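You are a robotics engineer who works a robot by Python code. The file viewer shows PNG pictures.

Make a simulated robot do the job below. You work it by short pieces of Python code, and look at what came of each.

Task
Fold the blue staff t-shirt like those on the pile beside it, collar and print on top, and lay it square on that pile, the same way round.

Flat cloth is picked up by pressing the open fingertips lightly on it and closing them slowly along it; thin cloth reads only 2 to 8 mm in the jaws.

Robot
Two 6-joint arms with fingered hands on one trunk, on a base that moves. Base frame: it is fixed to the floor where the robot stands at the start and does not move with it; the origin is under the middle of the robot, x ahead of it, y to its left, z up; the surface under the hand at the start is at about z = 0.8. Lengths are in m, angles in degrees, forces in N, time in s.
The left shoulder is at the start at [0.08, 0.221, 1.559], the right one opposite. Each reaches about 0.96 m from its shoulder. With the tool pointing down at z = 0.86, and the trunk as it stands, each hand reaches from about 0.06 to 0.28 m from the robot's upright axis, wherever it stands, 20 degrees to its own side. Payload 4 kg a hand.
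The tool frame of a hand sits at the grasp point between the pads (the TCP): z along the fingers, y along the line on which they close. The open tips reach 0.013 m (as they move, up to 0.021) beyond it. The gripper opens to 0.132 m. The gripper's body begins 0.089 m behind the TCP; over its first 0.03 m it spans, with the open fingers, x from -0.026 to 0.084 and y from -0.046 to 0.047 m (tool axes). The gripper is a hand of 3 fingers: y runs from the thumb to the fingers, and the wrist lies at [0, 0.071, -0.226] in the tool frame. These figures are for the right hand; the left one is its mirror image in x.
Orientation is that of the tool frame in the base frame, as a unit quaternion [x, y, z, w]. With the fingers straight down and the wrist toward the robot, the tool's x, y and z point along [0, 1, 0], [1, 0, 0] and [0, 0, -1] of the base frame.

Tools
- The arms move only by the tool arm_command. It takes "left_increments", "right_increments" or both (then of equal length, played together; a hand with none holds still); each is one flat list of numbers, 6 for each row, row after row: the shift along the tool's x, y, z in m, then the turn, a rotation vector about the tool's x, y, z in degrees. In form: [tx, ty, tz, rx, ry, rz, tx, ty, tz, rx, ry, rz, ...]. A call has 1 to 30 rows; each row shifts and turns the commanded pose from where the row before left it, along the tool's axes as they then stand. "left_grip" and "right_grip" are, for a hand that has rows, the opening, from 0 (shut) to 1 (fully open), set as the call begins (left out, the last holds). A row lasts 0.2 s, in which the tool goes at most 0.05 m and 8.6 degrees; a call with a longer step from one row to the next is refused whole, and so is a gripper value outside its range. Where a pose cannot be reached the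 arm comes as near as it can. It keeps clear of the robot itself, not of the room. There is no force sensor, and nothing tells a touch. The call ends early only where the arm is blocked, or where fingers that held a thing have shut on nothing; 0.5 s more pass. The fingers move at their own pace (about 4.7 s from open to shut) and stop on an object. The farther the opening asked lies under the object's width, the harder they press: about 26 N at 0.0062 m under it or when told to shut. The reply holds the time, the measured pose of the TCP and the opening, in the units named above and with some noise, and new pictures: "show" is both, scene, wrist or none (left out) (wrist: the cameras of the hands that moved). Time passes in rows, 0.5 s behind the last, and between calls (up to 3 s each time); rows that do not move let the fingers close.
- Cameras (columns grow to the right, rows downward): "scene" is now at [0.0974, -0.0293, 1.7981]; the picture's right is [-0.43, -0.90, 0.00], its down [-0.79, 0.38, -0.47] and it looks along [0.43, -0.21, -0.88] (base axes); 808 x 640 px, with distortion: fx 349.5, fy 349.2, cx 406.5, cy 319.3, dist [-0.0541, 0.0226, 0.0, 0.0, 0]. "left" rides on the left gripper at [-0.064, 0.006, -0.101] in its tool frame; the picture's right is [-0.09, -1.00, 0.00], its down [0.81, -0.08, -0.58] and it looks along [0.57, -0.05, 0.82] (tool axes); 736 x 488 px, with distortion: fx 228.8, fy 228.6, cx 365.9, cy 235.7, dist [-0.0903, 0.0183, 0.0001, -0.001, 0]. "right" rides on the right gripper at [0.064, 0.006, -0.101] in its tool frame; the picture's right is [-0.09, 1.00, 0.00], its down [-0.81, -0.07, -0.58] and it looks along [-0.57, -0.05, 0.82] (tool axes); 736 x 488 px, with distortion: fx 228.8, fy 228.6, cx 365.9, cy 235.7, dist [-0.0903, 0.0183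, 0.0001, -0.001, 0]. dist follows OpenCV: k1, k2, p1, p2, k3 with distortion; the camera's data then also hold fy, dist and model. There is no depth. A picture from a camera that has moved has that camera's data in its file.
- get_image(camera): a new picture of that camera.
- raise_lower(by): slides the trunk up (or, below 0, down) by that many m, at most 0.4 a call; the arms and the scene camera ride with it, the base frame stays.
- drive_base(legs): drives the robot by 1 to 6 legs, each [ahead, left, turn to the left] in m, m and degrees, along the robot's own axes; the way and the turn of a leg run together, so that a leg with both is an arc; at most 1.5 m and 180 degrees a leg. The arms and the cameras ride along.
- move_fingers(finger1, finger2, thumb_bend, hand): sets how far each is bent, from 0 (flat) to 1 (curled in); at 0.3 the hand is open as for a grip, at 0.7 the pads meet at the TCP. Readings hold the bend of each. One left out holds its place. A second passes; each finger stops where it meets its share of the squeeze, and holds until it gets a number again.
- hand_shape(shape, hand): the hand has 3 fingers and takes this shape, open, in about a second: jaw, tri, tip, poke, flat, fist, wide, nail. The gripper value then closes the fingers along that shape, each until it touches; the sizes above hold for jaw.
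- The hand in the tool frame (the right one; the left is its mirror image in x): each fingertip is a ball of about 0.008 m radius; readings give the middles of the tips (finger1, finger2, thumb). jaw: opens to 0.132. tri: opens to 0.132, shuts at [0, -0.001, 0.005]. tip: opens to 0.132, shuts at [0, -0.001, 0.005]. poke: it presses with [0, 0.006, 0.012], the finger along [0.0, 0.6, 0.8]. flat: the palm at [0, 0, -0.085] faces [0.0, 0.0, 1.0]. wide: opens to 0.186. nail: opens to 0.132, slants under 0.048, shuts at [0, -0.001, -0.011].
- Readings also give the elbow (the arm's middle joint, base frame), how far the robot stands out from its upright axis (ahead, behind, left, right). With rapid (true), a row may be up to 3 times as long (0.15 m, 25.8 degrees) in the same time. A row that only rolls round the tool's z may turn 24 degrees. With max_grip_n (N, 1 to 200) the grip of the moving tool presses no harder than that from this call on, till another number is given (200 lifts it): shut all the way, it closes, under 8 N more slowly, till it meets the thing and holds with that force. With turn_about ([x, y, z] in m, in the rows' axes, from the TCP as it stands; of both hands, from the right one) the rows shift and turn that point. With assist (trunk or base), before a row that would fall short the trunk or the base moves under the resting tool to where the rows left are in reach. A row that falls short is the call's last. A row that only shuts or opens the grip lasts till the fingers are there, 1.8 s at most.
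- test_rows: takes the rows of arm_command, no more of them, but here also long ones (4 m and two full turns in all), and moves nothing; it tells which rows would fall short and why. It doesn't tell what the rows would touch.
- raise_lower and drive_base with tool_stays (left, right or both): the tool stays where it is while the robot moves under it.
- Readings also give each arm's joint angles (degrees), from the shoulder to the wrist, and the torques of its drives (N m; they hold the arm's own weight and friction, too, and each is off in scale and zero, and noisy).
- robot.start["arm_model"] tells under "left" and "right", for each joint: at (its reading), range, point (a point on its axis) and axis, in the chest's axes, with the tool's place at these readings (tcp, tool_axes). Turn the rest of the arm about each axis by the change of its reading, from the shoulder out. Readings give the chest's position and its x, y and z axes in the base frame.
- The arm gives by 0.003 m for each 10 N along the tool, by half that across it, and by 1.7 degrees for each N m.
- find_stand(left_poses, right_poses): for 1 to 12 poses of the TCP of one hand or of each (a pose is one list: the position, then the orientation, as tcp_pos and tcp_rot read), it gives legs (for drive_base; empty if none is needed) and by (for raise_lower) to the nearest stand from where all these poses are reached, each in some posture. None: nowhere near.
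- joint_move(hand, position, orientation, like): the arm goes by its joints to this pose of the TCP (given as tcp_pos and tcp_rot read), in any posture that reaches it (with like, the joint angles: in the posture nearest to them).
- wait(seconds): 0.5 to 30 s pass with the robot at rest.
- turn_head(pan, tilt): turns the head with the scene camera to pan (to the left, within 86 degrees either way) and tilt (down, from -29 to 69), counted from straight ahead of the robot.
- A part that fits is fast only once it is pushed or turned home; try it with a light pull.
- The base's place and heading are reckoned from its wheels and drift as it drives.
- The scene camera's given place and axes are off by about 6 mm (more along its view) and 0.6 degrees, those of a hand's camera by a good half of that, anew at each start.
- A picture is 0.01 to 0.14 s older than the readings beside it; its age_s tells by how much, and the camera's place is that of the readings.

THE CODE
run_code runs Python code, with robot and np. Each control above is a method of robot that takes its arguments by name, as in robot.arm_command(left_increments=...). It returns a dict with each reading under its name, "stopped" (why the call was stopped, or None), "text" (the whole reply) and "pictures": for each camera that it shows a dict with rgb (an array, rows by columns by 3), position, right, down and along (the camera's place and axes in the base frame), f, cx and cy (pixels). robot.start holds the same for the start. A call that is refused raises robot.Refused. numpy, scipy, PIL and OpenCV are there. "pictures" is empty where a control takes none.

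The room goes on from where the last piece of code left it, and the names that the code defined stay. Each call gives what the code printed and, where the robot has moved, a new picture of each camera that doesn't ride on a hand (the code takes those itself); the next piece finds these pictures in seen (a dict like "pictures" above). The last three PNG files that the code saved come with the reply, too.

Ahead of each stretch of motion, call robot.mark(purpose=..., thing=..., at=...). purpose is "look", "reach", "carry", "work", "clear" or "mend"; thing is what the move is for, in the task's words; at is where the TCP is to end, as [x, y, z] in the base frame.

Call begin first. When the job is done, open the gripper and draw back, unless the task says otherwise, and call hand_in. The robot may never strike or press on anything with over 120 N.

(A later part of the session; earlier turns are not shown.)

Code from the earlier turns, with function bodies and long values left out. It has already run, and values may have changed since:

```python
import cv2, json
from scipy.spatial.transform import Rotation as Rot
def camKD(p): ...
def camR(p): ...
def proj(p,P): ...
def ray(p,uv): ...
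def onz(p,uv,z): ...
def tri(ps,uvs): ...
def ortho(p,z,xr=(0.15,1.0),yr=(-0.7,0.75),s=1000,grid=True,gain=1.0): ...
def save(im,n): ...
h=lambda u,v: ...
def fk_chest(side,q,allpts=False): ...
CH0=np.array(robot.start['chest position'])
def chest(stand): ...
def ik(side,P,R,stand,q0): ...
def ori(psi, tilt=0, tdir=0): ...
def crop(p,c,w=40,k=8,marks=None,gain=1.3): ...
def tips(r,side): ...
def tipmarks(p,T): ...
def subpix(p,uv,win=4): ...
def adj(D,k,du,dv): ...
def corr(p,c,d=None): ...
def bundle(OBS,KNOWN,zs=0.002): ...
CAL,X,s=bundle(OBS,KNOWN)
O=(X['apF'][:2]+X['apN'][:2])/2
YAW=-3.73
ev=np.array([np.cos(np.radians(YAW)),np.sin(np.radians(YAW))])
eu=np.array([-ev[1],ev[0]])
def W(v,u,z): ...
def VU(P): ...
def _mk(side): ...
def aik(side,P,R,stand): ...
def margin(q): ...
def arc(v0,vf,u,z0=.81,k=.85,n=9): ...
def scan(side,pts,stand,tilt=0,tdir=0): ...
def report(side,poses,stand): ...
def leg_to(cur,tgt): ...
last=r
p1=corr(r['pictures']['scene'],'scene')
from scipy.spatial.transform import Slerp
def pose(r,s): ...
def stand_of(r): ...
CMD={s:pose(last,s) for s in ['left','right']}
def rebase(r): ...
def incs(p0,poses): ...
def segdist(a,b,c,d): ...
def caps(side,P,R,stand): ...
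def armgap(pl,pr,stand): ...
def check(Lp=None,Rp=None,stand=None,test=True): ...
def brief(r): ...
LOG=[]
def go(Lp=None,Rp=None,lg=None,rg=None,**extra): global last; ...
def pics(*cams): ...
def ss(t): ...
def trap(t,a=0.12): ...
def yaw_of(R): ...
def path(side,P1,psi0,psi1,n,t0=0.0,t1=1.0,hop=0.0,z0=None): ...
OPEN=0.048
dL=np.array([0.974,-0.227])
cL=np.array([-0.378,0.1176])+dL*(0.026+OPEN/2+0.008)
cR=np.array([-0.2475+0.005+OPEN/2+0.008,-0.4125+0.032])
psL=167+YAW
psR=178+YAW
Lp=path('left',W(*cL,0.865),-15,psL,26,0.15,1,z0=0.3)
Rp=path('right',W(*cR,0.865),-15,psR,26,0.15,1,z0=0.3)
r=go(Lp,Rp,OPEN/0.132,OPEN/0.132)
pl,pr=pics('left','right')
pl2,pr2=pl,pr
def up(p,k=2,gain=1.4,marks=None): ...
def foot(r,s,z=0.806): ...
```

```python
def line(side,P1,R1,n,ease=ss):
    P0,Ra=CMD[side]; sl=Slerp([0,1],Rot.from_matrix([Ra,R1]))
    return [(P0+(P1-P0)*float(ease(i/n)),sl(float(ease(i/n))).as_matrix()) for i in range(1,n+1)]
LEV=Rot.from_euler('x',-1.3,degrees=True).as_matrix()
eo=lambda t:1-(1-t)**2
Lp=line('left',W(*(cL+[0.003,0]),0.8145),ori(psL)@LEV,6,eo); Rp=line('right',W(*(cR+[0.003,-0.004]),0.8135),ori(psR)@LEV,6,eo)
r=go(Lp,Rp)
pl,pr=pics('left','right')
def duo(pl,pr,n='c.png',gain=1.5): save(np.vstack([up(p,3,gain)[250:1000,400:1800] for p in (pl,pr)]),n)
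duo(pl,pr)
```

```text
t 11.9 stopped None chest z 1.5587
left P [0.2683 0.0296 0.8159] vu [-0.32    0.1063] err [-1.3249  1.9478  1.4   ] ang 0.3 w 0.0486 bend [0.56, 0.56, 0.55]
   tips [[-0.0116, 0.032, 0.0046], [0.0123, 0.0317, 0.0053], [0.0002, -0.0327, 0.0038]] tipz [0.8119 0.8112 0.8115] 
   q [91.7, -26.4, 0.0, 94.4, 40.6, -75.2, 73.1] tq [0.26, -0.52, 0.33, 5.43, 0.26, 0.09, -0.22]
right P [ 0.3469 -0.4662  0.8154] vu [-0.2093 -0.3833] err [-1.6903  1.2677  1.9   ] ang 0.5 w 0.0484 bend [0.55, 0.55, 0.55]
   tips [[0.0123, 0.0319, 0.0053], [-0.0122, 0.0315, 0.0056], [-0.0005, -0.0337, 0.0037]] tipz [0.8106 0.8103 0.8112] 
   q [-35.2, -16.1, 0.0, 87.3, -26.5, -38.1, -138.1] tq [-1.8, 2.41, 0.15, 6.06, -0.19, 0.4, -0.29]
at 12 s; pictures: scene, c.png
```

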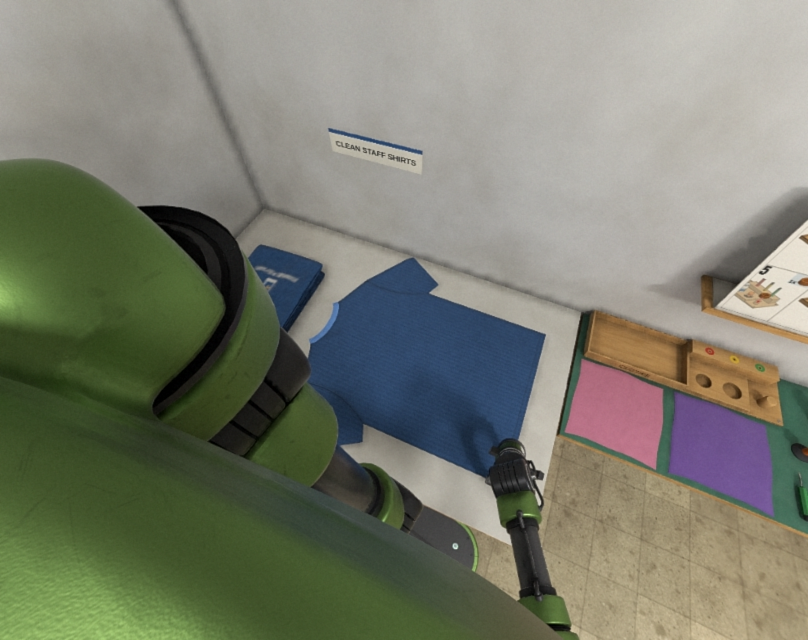

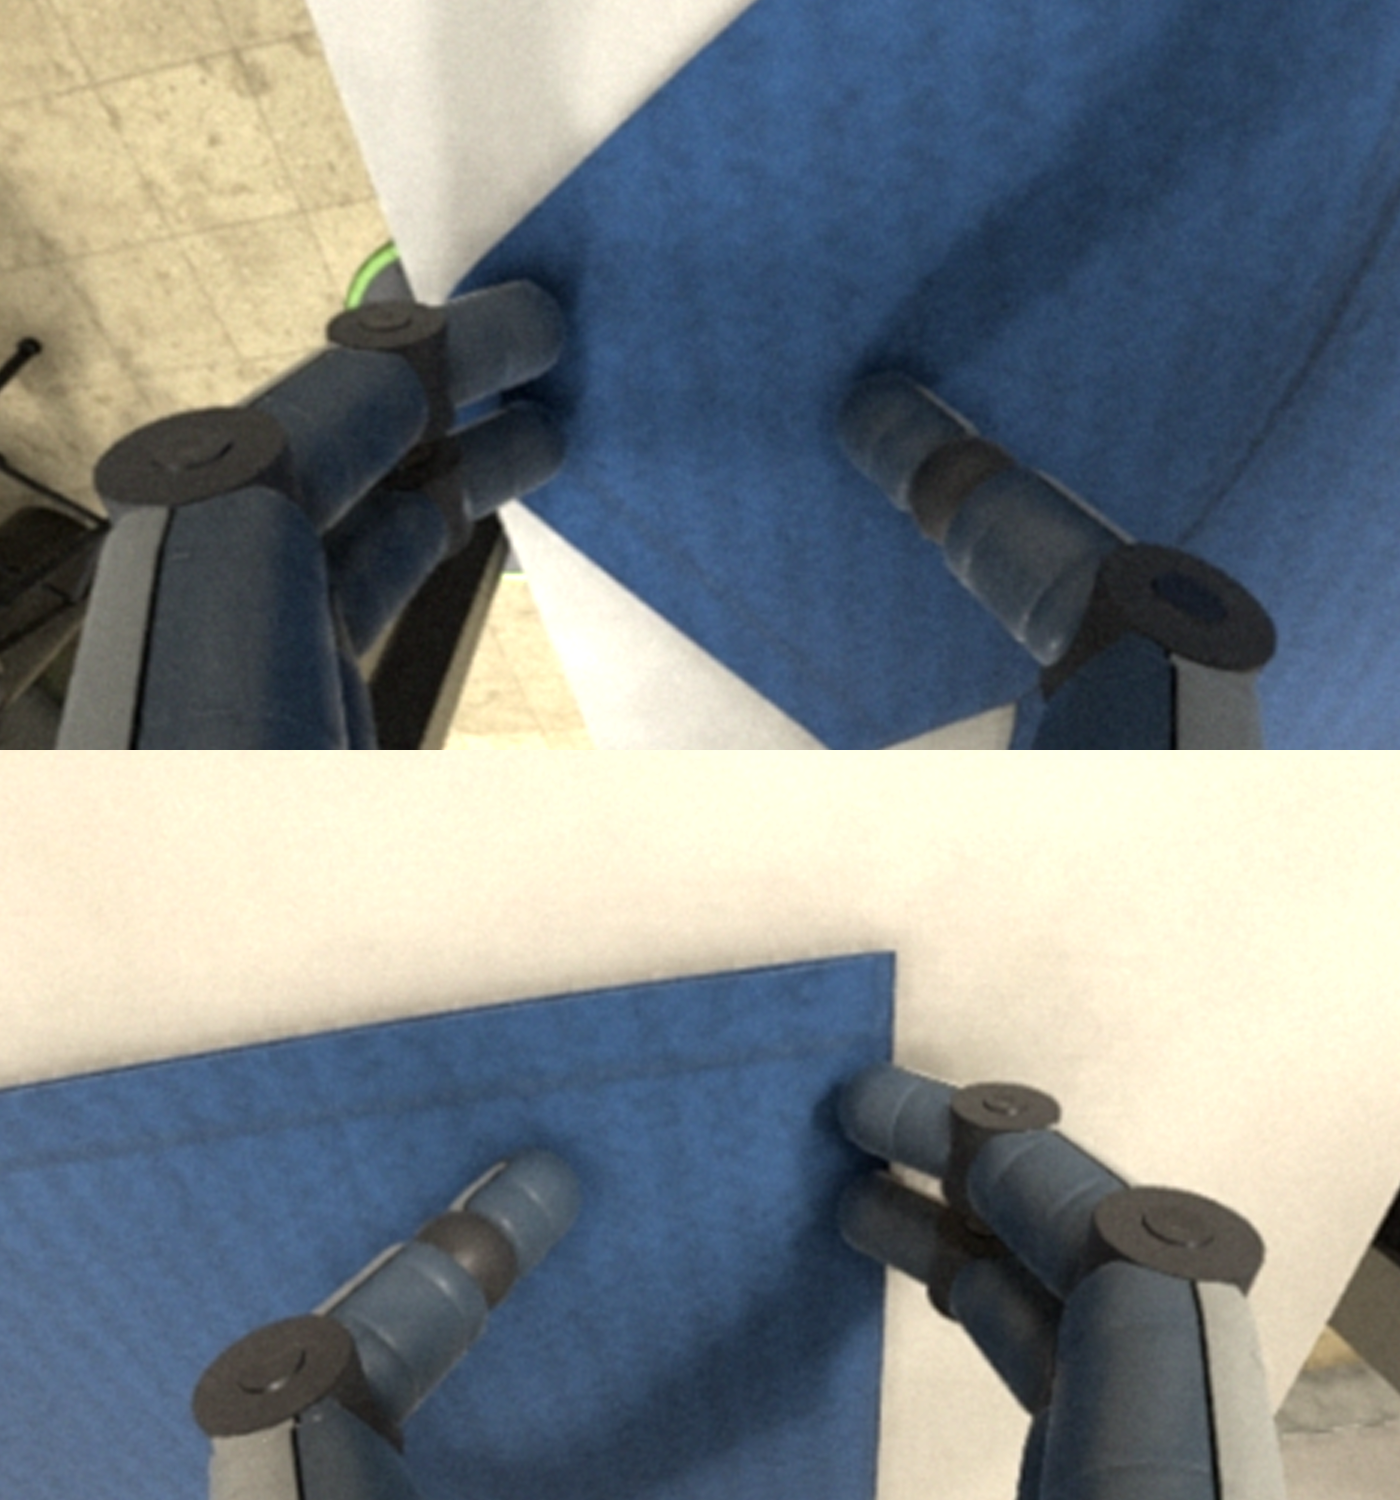

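```python
dn=lambda s,d,n=1:line(s,CMD[s][0]+[0,0,-d],CMD[s][1],n)
r=go(dn('left',.003),dn('right',.003))
```

```text
t 12.4 stopped None chest z 1.559
left P [0.2682 0.0296 0.8158] vu [-0.3201  0.1063] err [-1.4249  1.9478  4.3   ] ang 0.7 w 0.0478 bend [0.56, 0.56, 0.56]
   tips [[-0.0116, 0.032, 0.0046], [0.0123, 0.0317, 0.0053], [0.0002, -0.0327, 0.0038]] tipz [0.8116 0.8108 0.8117] 
   q [92.1, -26.3, 0.0, 94.2, 40.9, -75.3, 72.7] tq [0.13, -2.03, 0.19, 3.51, -0.31, 0.06, -0.1]
right P [ 0.3477 -0.4663  0.8146] vu [-0.2085 -0.3834] err [-0.8903  1.1677  4.1   ] ang 0.7 w 0.0484 bend [0.55, 0.55, 0.55]
   tips [[0.0123, 0.0319, 0.0053], [-0.0122, 0.0315, 0.0056], [-0.0004, -0.0327, 0.0037]] tipz [0.8096 0.8093 0.8106] 
   q [-35.2, -15.9, 0.0, 87.0, -26.8, -37.7, -137.8] tq [-1.16, 0.82, 1.06, 4.31, 0.02, 0.09, -0.38]
at 12 s; pictures: scene
```

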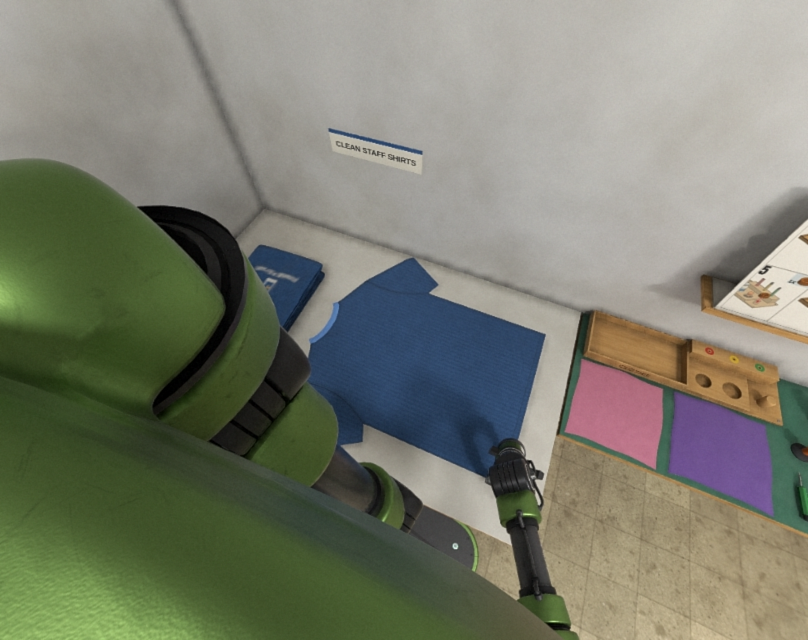

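```python
def pinch(side,shift,n=9,extra=3,dz=0.0):
    P,R=CMD[side]; d=R[:,1].copy(); d[2]=0; d/=np.linalg.norm(d)
    return [(P+d*shift*min(1,i/n)+np.array([0,0,dz])*min(1,i/2),R) for i in range(1,n+extra+1)]
r=go(pinch('left',-.021,dz=.001),pinch('right',-.021),0,0)
pl,pr=pics('left','right'); duo(pl,pr)
```

```text
t 15.7 stopped None chest z 1.5586
left P [0.2881 0.0238 0.8158] vu [-0.2998  0.1018] err [-1.636   2.1929  3.3   ] ang 0.4 w 0.0 bend [0.72, 0.72, 0.69]
   tips [[-0.0118, 0.0028, 0.0045], [0.0117, 0.004, 0.0051], [-0.0002, -0.009, 0.0037]] tipz [0.8114 0.8107 0.8119] 
   q [84.7, -26.4, 0.0, 94.4, 41.7, -70.8, 78.2] tq [-0.33, -1.73, 0.11, 4.7, -0.05, 0.26, -0.11]
right P [ 0.3679 -0.4683  0.8148] vu [-0.1882 -0.3841] err [-1.5853  1.2644  4.3   ] ang 0.3 w 0.0 bend [0.71, 0.71, 0.69]
   tips [[0.0127, 0.005, 0.0042], [-0.0119, 0.0055, 0.0047], [0.0, -0.0095, 0.0037]] tipz [0.8107 0.8102 0.8109] 
   q [-33.2, -13.1, 0.0, 84.9, -24.4, -38.0, -141.5] tq [-1.57, 1.13, -0.46, 4.76, 0.09, -0.09, -0.3]
at 16 s; pictures: scene, c.png
```

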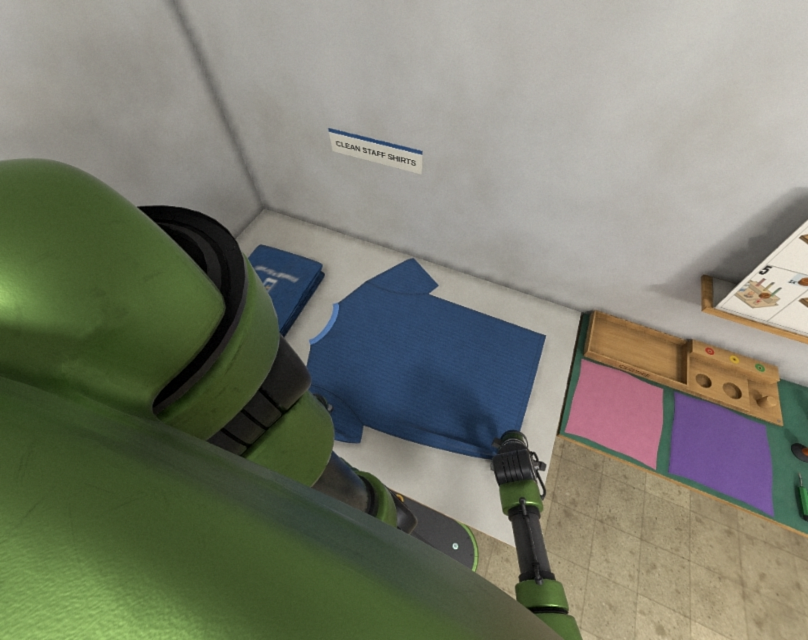

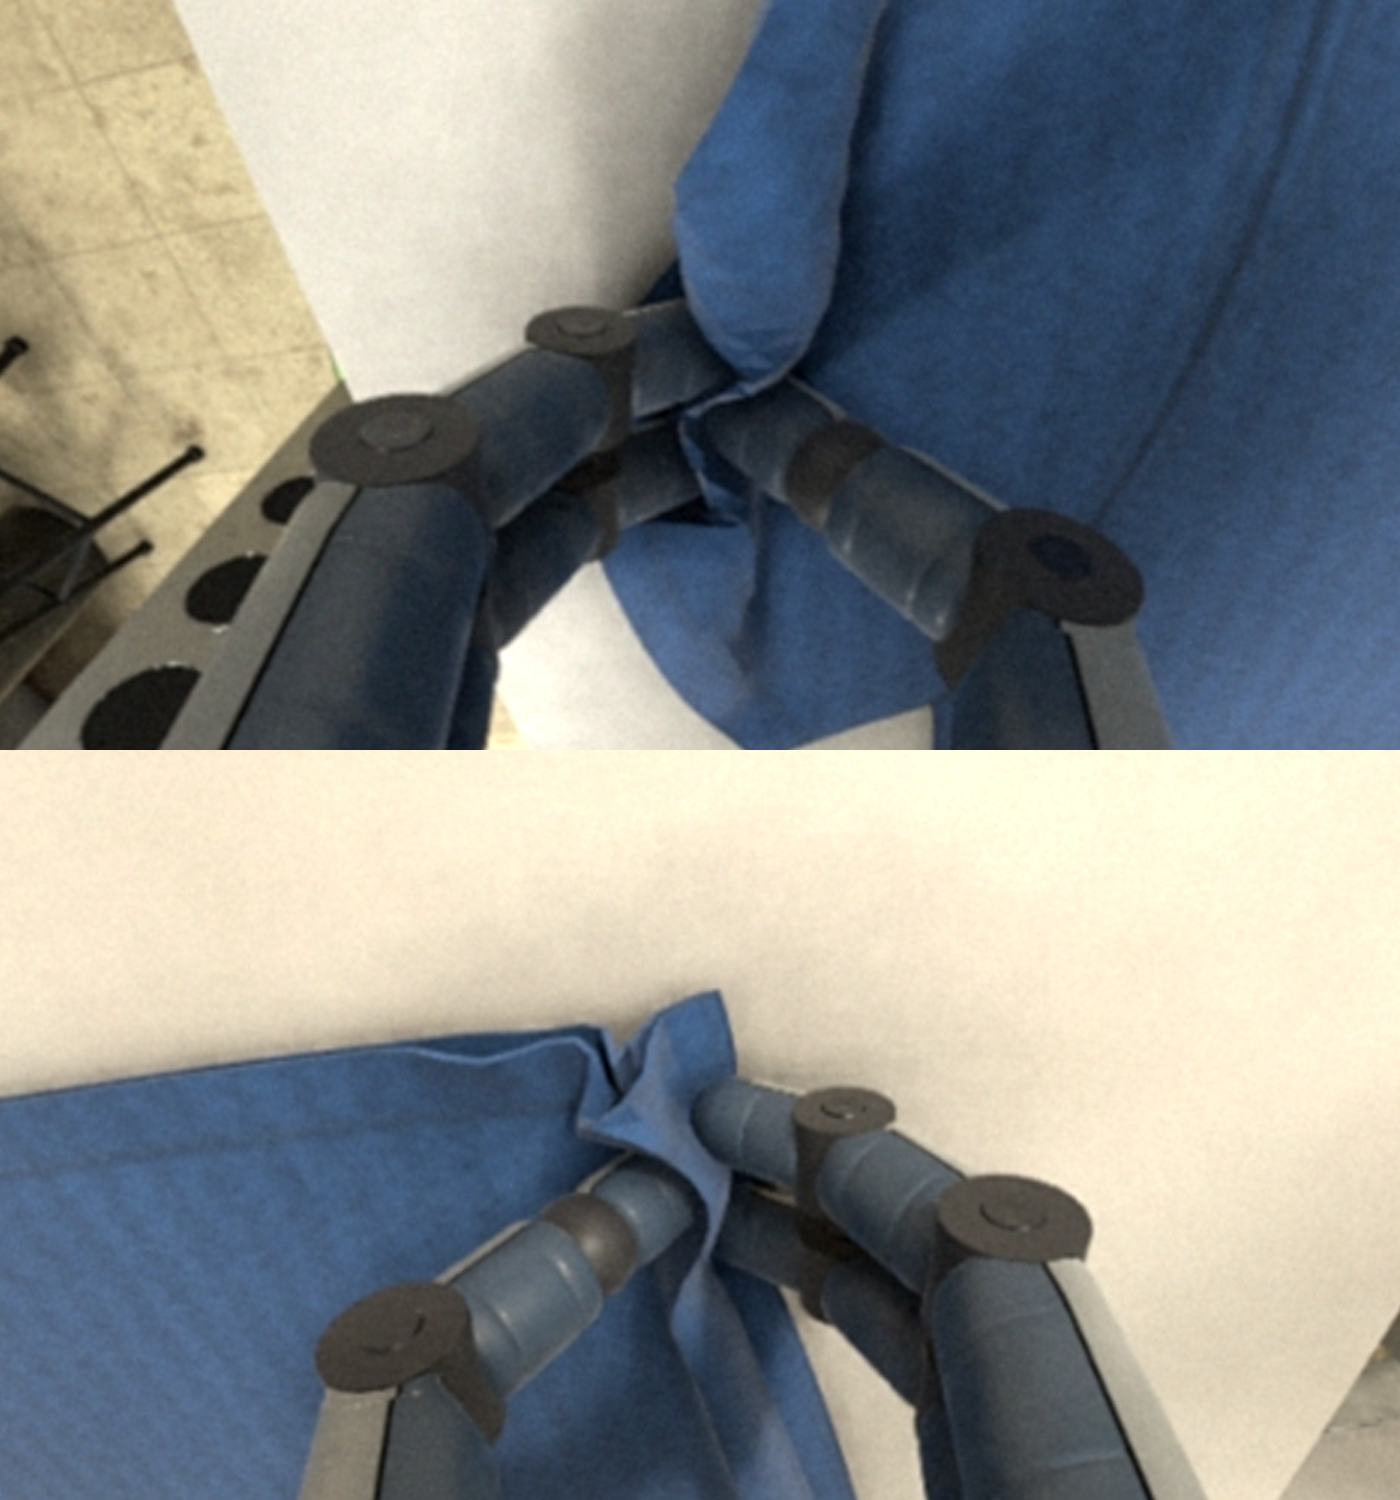

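```python
def foldarc(side,v1,u1,z1,peak,psi0,psi1,n,lev=None,utime=0.35):
    P0,Ra=CMD[side]; v0,u0=VU(P0)[0]; out=[]; dR=Rot.from_matrix(ori(psi0).T@Ra).as_rotvec()
    for i in range(1,n+1):
        s=float(trap(i/n,0.15)); th=np.pi*s; a=(1-np.cos(th))/2
        zb=P0[2]+(z1-P0[2])*a; z=zb+(peak-(P0[2]+z1)/2)*np.sin(th)
        out.append((W(v0+(v1-v0)*a,u0+(u1-u0)*float(ss(s/utime)),z),ori(psi0+(psi1-psi0)*a)@Rot.from_rotvec(dR*(1-a)).as_matrix()))
    return out
print(VU(CMD['left'][0]),VU(CMD['right'][0]))
AL=foldarc('left',0.019,0.105,0.824,0.803+0.158+0.004,psL,183+YAW,20); AR=foldarc('right',-0.090,-0.3875,0.822,0.803+0.052+0.004,psR,178+YAW,20)
kw=check(AL,AR)
robot.mark(purpose='work',thing='fold the near side of the blue t-shirt inward',at=list(AL[-1][0]))
r=go(AL[:10],AR[:10])
pl,pr=pics('left','right'); save(np.vstack([up(pl,2),up(pr,2)]),'c.png')
```

```text
[[-0.298   0.0997]] [[-0.1865 -0.3852]]
left 20 rows; max step 0.029 m 1.5 deg; marg 20(j6) jump 8 D 0.643 elbz 1.18 min|q6| 36
right 20 rows; max step 0.009 m 0.1 deg; marg 19(j6) jump 2 D 0.622 elbz 1.18 min|q6| 36
arm gap 0.162
every row is in reach
left fingertips at the last pose, as now bent (base frame): [[0.603, 0.02, 0.821], [0.601, -0.004, 0.821], [0.614, 0.008, 0.823]]
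right fingertips at the last pose, as now bent (base frame): [[0.458, -0.488, 0.819], [0.459, -0.464, 0.819], [0.473, -0.478, 0.82]]
t 19.5 stopped None chest z 1.5586
left P [0.4458 0.0184 0.9659] vu [-0.1421  0.1067] err [-2.4675  1.8269  0.9   ] ang 0.3 w 0.0 bend [0.72, 0.72, 0.69]
   tips [[-0.0121, 0.0018, 0.005], [0.0112, 0.0027, 0.0045], [0.0004, -0.0091, 0.003]] tipz [0.9609 0.9614 0.9628] 
   q [49.6, -19.2, 0.0, 115.6, 28.2, -67.8, 132.6] tq [-0.24, 2.52, 0.4, 8.48, 0.02, 0.57, -0.18]
right P [ 0.4154 -0.4735  0.8611] vu [-0.1404 -0.3862] err [-2.092  1.466  2.1  ] ang 0.3 w 0.0 bend [0.71, 0.71, 0.69]
   tips [[0.0127, 0.005, 0.0042], [-0.0119, 0.0055, 0.0047], [0.0, -0.0095, 0.0037]] tipz [0.857  0.8565 0.8573] 
   q [-29.4, -9.4, 0.0, 89.8, -17.9, -44.3, -151.3] tq [-1.18, 4.32, 0.54, 7.65, -0.11, 0.35, -0.3]
at 20 s; pictures: scene, c.png
```

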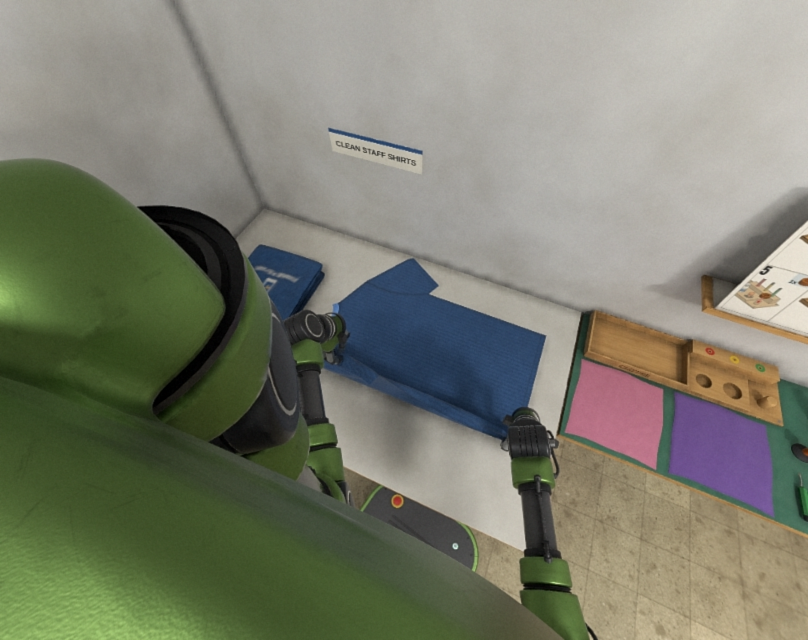

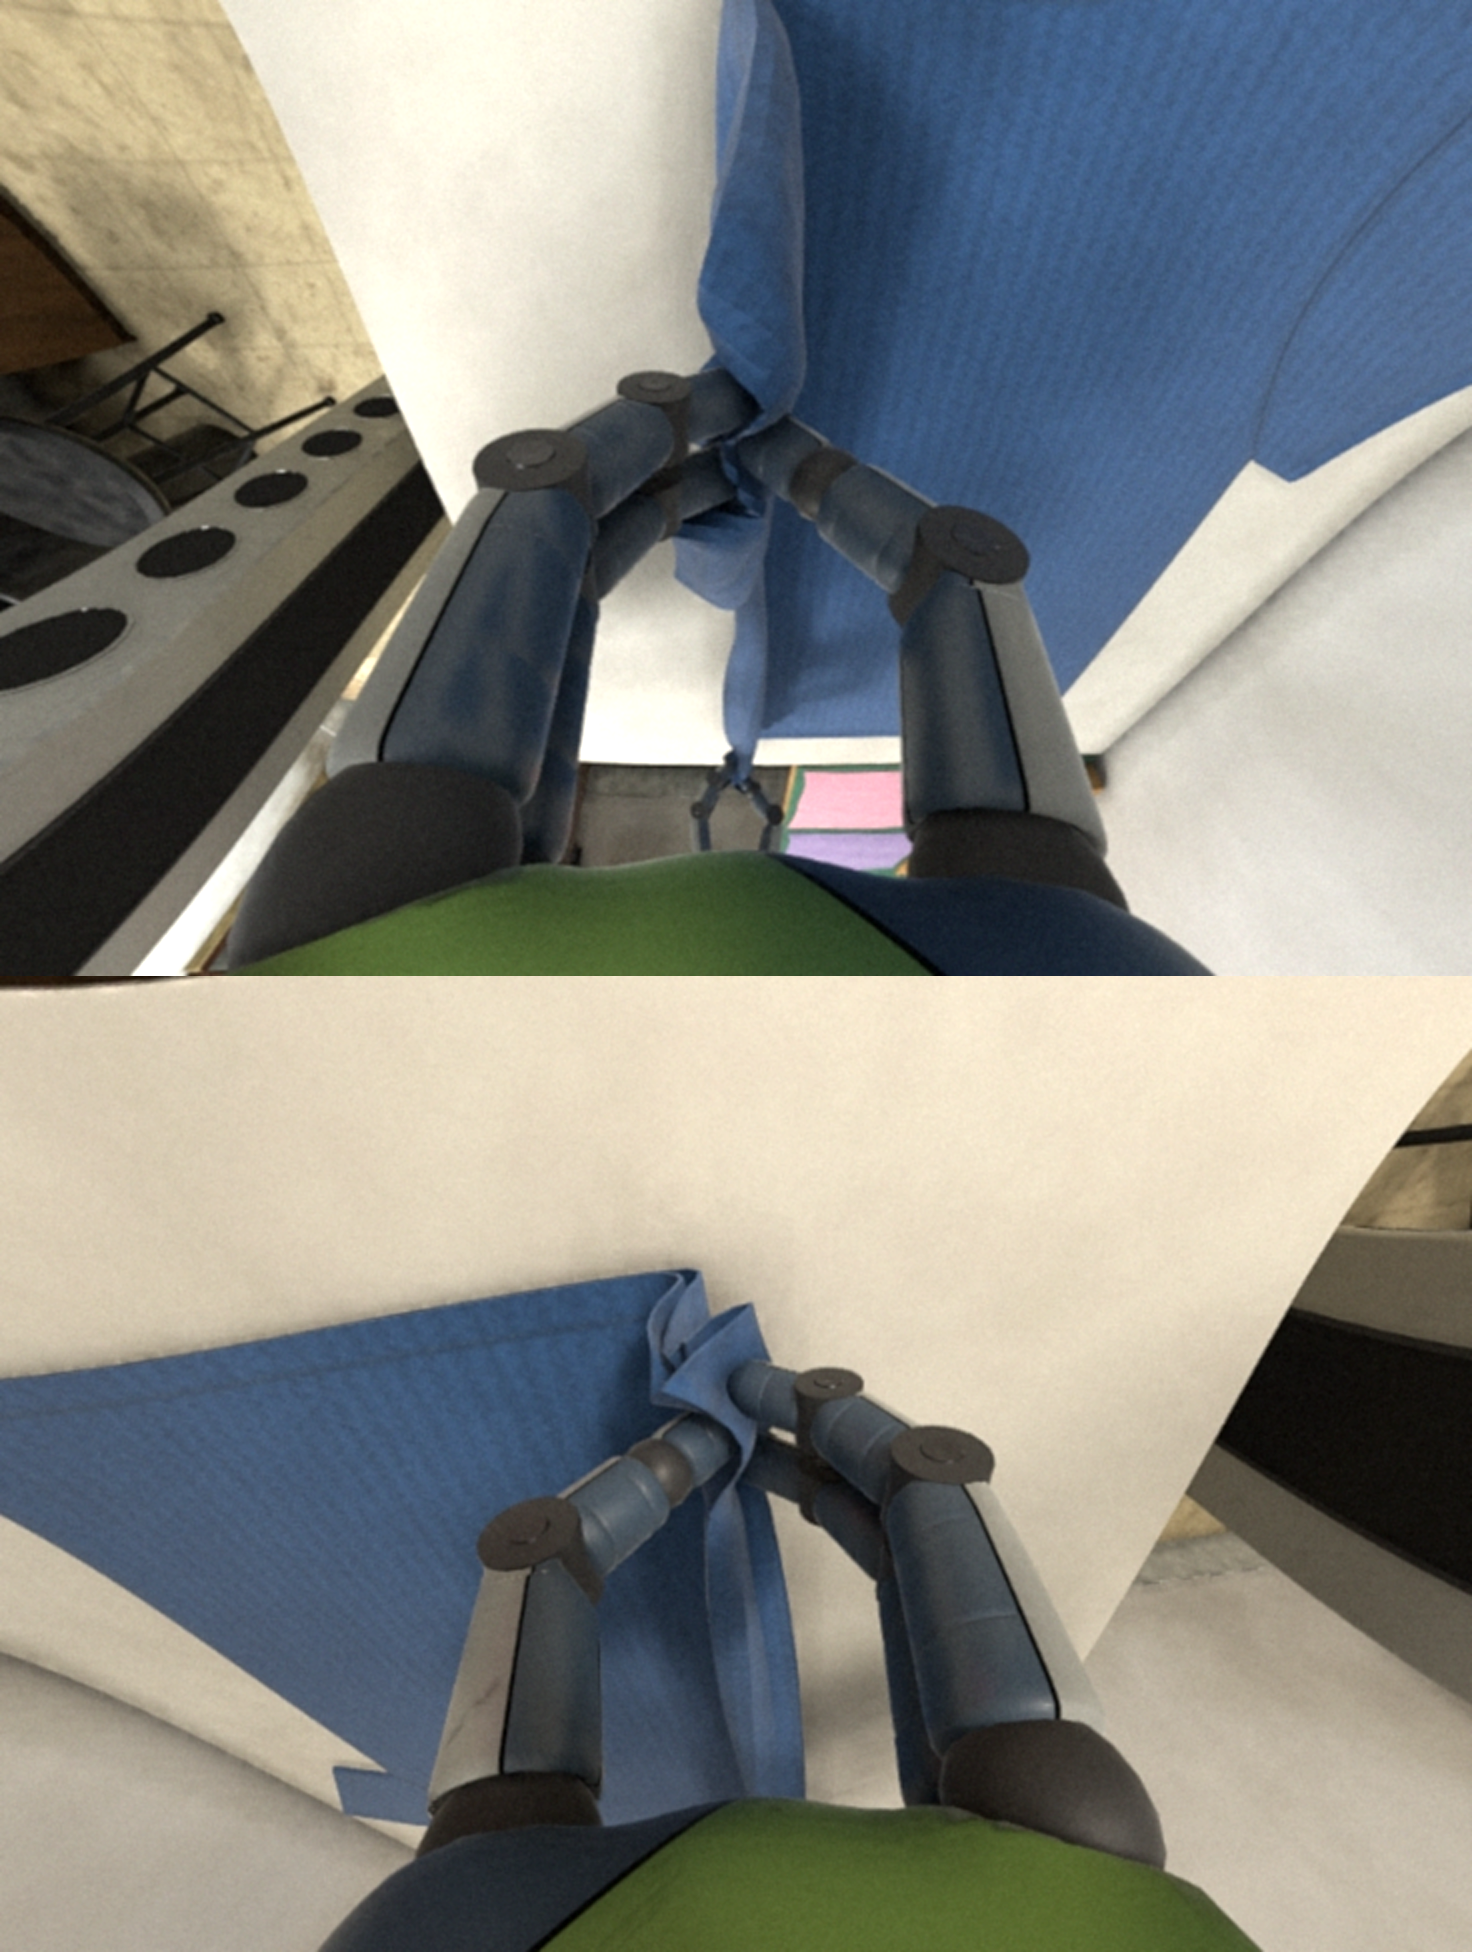

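```python
r=robot.get_image(camera='scene'); print(r['text'][:1500])
print(len(LOG), CMD['left'][0], AL[9][0], CMD['right'][0], AR[9][0])
ps=corr(r['pictures']['scene'],'scene')
save(ortho(ps,0.803,(0.15,1.0),(-0.65,0.35),1400,gain=1.3),'o_s.png')
```

```text
taken
5 [0.4483 0.0166 0.965 ] [0.4483 0.0166 0.965 ] [ 0.4175 -0.475   0.859 ] [ 0.4175 -0.475   0.859 ]
at 23 s; pictures: o_s.png
```

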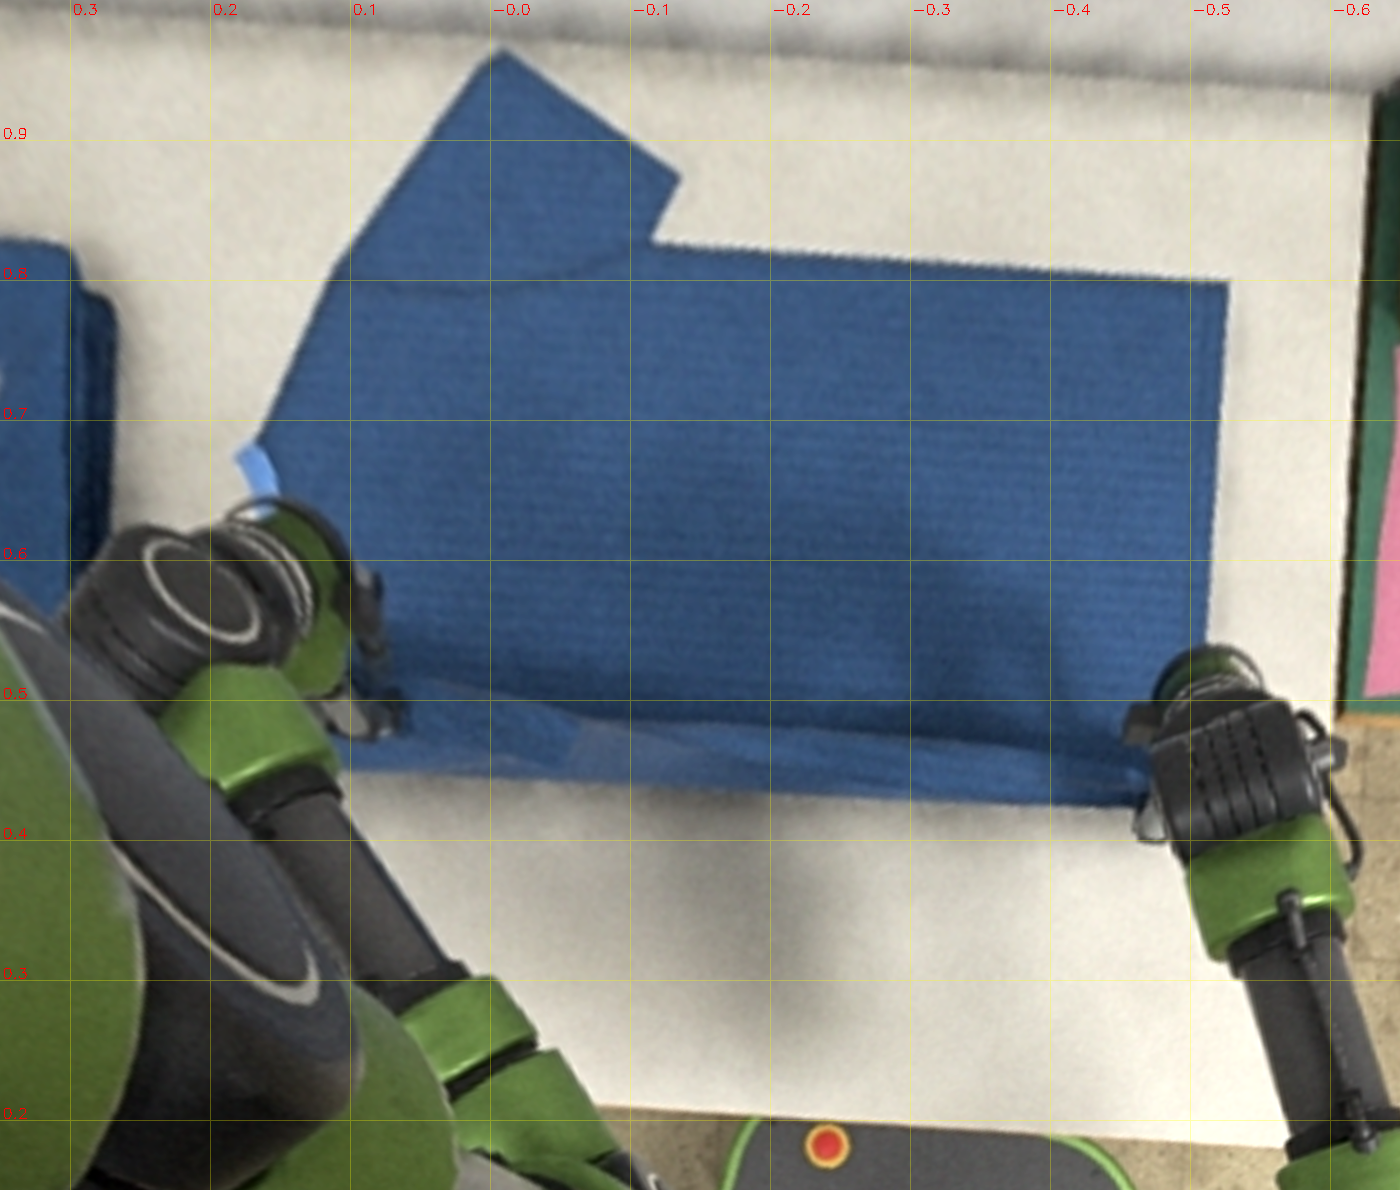

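```python
assert len(LOG)==5 and np.allclose(CMD['left'][0],AL[9][0])
r=go(AL[10:],AR[10:])
pl,pr,ps=pics('left','right','scene'); save(np.vstack([up(pl,1.5),up(pr,1.5)]),'c.png')
def osh(p,z=0.805,vr=(-0.4,0.4),ur=(-0.5,0.35),s=1400,gain=1.4,lines=(-.1375,0,.1375)):
    vs=np.arange(vr[1],vr[0],-1/s); us=np.arange(ur[1],ur[0],-1/s); U,V=np.meshgrid(us,vs)
    P=O+V.reshape(-1,1)*ev+U.reshape(-1,1)*eu
    uv=proj(p,np.c_[P,np.full(len(P),z)]).reshape(*U.shape,2).astype(np.float32)
    im=np.clip(cv2.remap(p['rgb'],uv[...,0],uv[...,1],cv2.INTER_CUBIC)*gain,0,255).astype(np.uint8); ov=im.copy()
    for v in lines:
        rr=int(round((vr[1]-v)*s)); cv2.line(ov,(0,rr),(im.shape[1],rr),(255,255,0),1)
    for u in np.arange(np.ceil(ur[0]*10)/10,ur[1],0.1):
        c=int(round((ur[1]-u)*s)); cv2.line(ov,(c,0),(c,im.shape[0]),(255,255,0),1)
    im=cv2.addWeighted(im,.7,ov,.3,0)
    for u in np.arange(np.ceil(ur[0]*10)/10,ur[1],0.1): cv2.putText(im,f'u{u:.1f}',(int((ur[1]-u)*s)+2,14),0,.5,(255,0,0),1)
    for v in np.arange(np.ceil(vr[0]*20)/20,vr[1],0.05):
        rr=int(round((vr[1]-v)*s)); cv2.line(im,(0,rr),(10,rr),(255,0,0),1); cv2.putText(im,f'{v:.2f}',(12,rr+4),0,.45,(255,0,0),1)
    return im
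save(osh(ps,vr=(-.25,.4)),'o_s.png')
```

```text
t 28.7 stopped None chest z 1.5586
left P [0.604  0.0083 0.8258] vu [0.0164 0.1069] err [-2.4548  2.0395  1.8   ] ang 0.2 w 0.0 bend [0.72, 0.72, 0.69]
   tips [[-0.0121, 0.0018, 0.005], [0.0112, 0.0027, 0.0045], [0.0004, -0.0091, 0.003]] tipz [0.8208 0.8213 0.8228] 
   q [34.0, 5.2, 0.0, 67.8, 21.6, -36.3, 146.9] tq [0.22, 8.49, 0.06, 7.18, 0.08, 0.83, -0.3]
right P [ 0.4637 -0.4761  0.8241] vu [-0.0921 -0.3856] err [-1.9462  2.0053  2.1   ] ang 0.3 w 0.0 bend [0.71, 0.71, 0.69]
   tips [[0.0127, 0.005, 0.0042], [-0.0119, 0.0052, 0.0051], [0.0, -0.0095, 0.0037]] tipz [0.8199 0.819  0.8204] 
   q [-27.3, -0.9, 0.0, 74.5, -19.3, -36.5, -150.6] tq [-1.4, 7.48, 0.55, 6.12, -0.18, 0.39, -0.3]
at 29 s; pictures: scene, c.png, o_s.png
```

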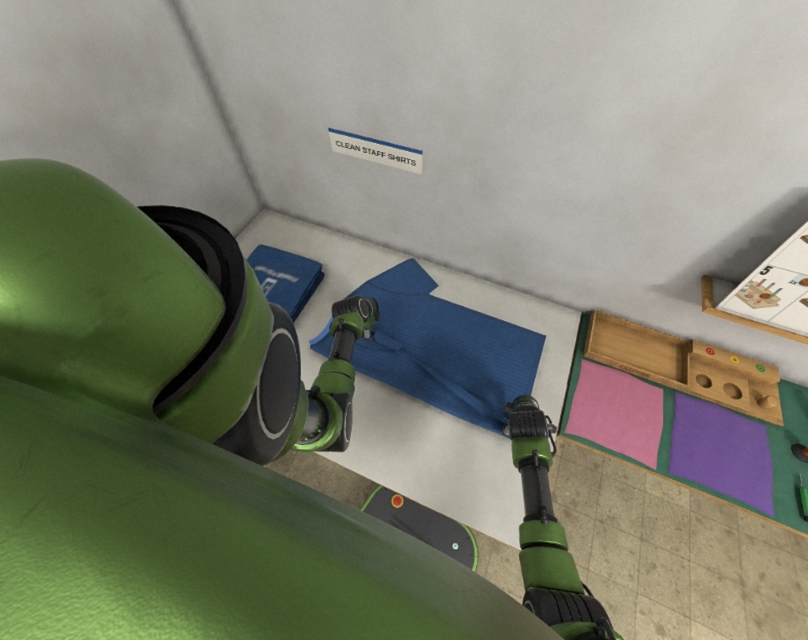

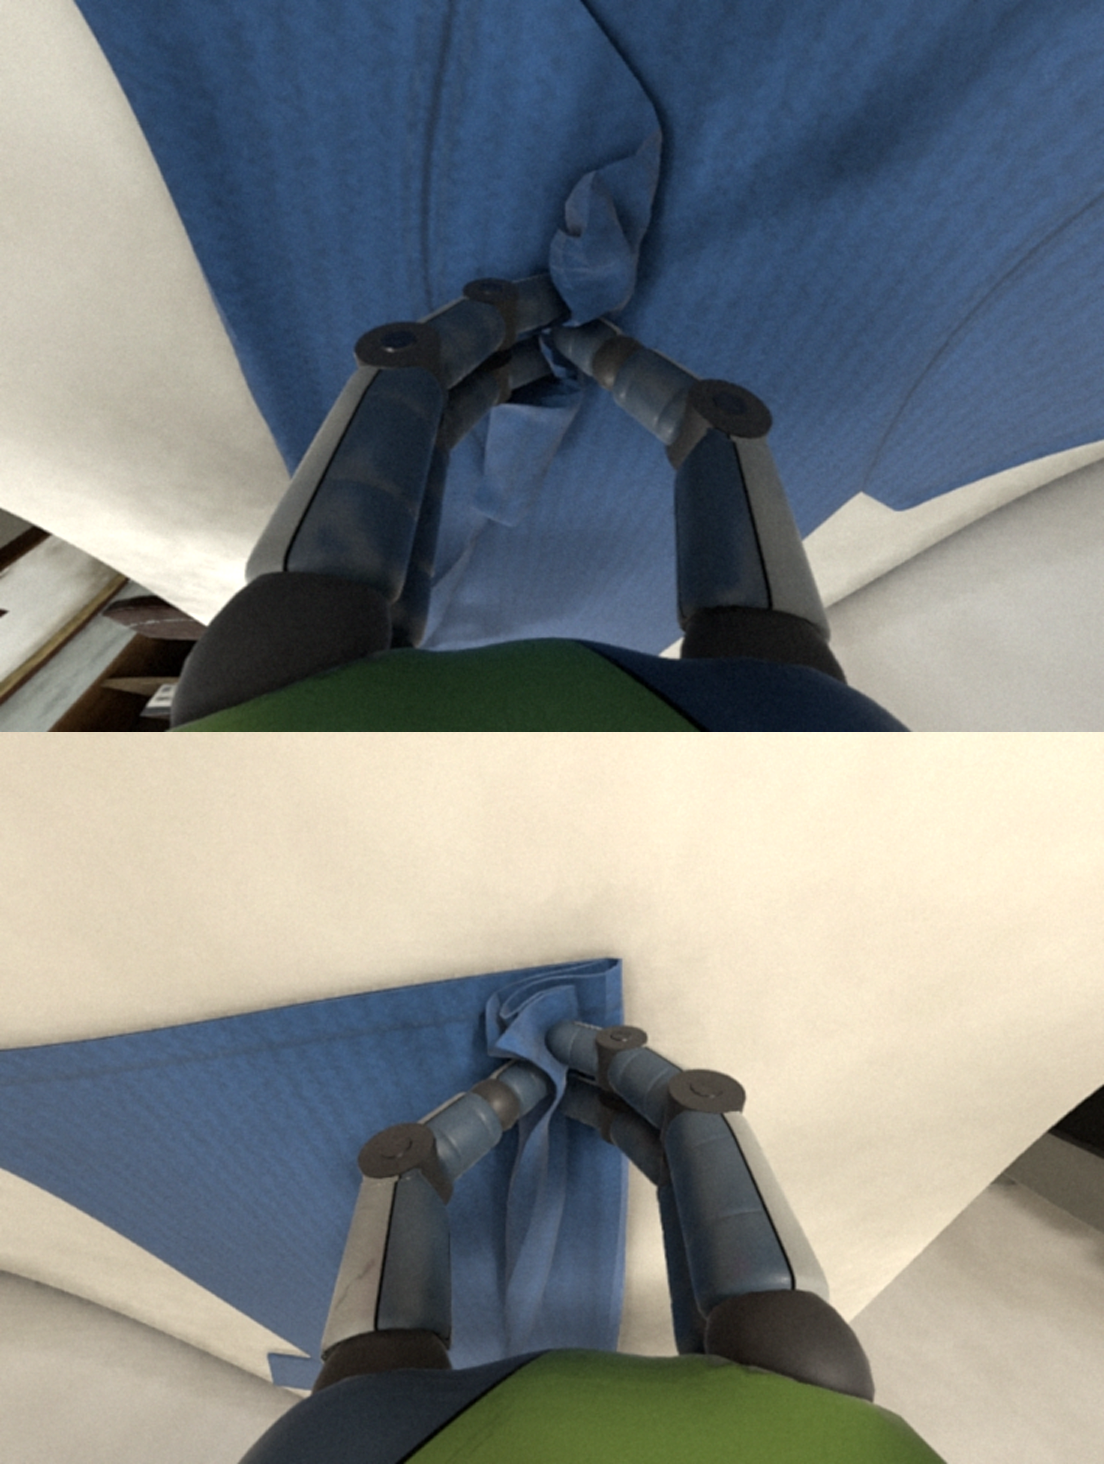

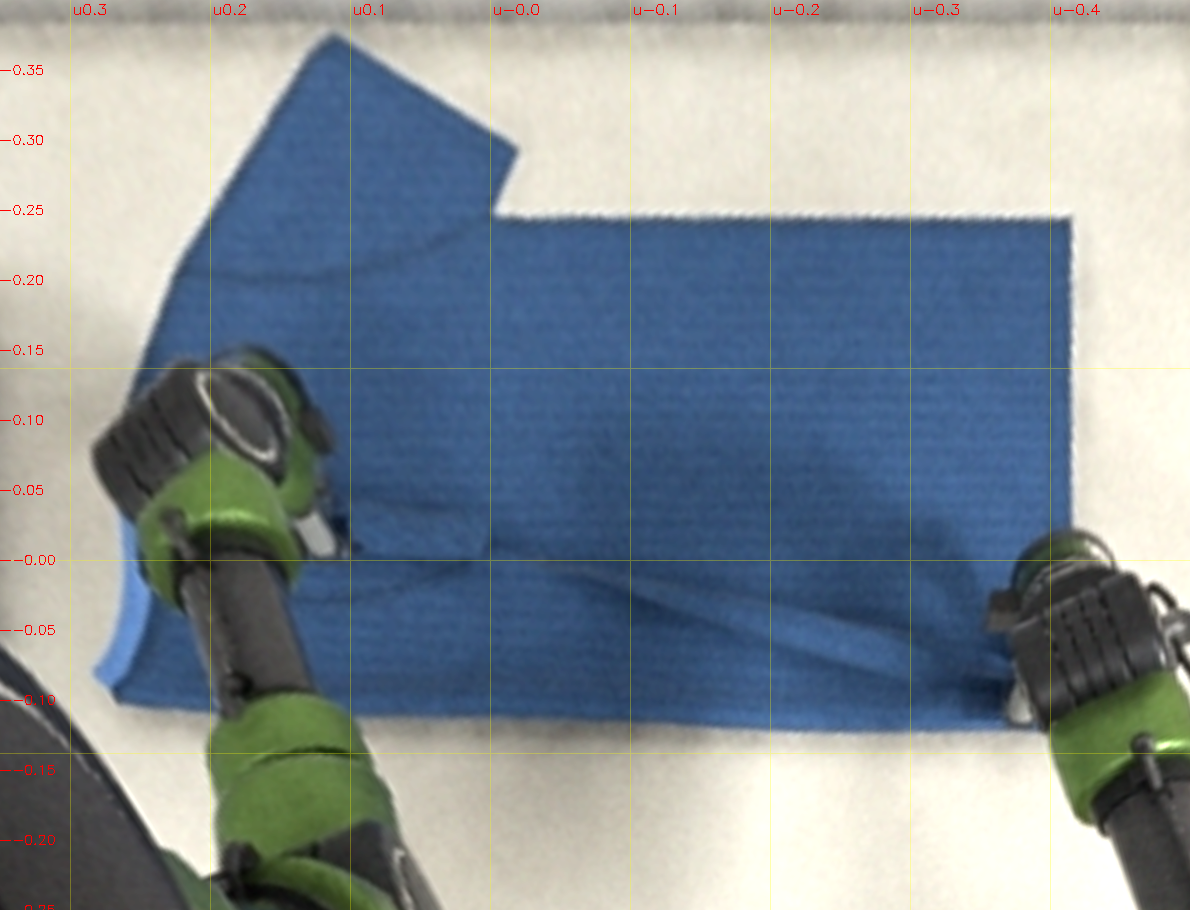

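```python
from scipy.interpolate import CubicSpline,PchipInterpolator
def through(side,pts,psis,n,a=0.15,frame=None):
    # smooth path through (v,u,z) points at even speed, yaw going from psis[0] to psis[1]
    P0,Ra=CMD[side]; Q=np.array([np.r_[VU(P0)[0],P0[2]]]+[list(p) for p in pts]); t=np.linspace(0,1,len(Q)); f=PchipInterpolator(t,Q)
    dR=Rot.from_matrix(ori(psis[0]).T@Ra).as_rotvec(); out=[]
    for i in range(1,n+1):
        s=float(trap(i/n,a)); out.append((W(*f(s)),ori(psis[0]+(psis[1]-psis[0])*s)@Rot.from_rotvec(dR*(1-s)).as_matrix()))
    return out
Lp=through('left',[(-0.035,0.102,0.885),(-0.115,0.100,0.928),(-0.205,0.099,0.905)],(183+YAW,172+YAW),12)
Rp=through('right',[(-0.108,-0.386,0.84),(-0.135,-0.386,0.848),(-0.164,-0.386,0.835)],(178+YAW,178+YAW),12)
check(Lp,Rp,test=False)
robot.mark(purpose='mend',thing='near side fold of the blue t-shirt, laid too far in',at=list(Lp[-1][0]))
r=go(Lp,Rp)
pl,pr,ps=pics('left','right','scene'); save(np.vstack([up(pl,1.5),up(pr,1.5)]),'c.png'); save(osh(ps,vr=(-.3,.4)),'o_s.png')
```

```text
left 12 rows; max step 0.028 m 1.1 deg; marg 24(j6) jump 7 D 0.643 elbz 1.18 min|q6| 36
right 12 rows; max step 0.010 m 0.0 deg; marg 21(j6) jump 2 D 0.622 elbz 1.18 min|q6| 36
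arm gap 0.208
t 31.7 stopped None chest z 1.5586
left P [0.3801 0.0169 0.9062] vu [-0.2076  0.1009] err [-2.439   2.0546  1.2   ] ang 0.1 w 0.0 bend [0.72, 0.72, 0.69]
   tips [[-0.0121, 0.0018, 0.005], [0.0112, 0.0027, 0.0045], [0.0004, -0.0091, 0.003]] tipz [0.9012 0.9017 0.9032] 
   q [60.6, -25.7, 0.0, 110.0, 36.7, -65.1, 112.5] tq [-0.04, 0.9, 0.5, 7.83, 0.18, 0.24, -0.14]
right P [ 0.3904 -0.4702  0.8371] vu [-0.1656 -0.3845] err [-1.5005  1.5944  2.1   ] ang 0.2 w 0.0 bend [0.71, 0.71, 0.69]
   tips [[0.0127, 0.005, 0.0042], [-0.0119, 0.0052, 0.0051], [0.0, -0.0095, 0.0037]] tipz [0.8329 0.832  0.8334] 
   q [-31.6, -12.1, 0.0, 87.8, -22.1, -40.0, -145.5] tq [-1.51, 3.74, 0.47, 6.52, -0.07, 0.51, -0.33]
at 32 s; pictures: scene, c.png, o_s.png
```

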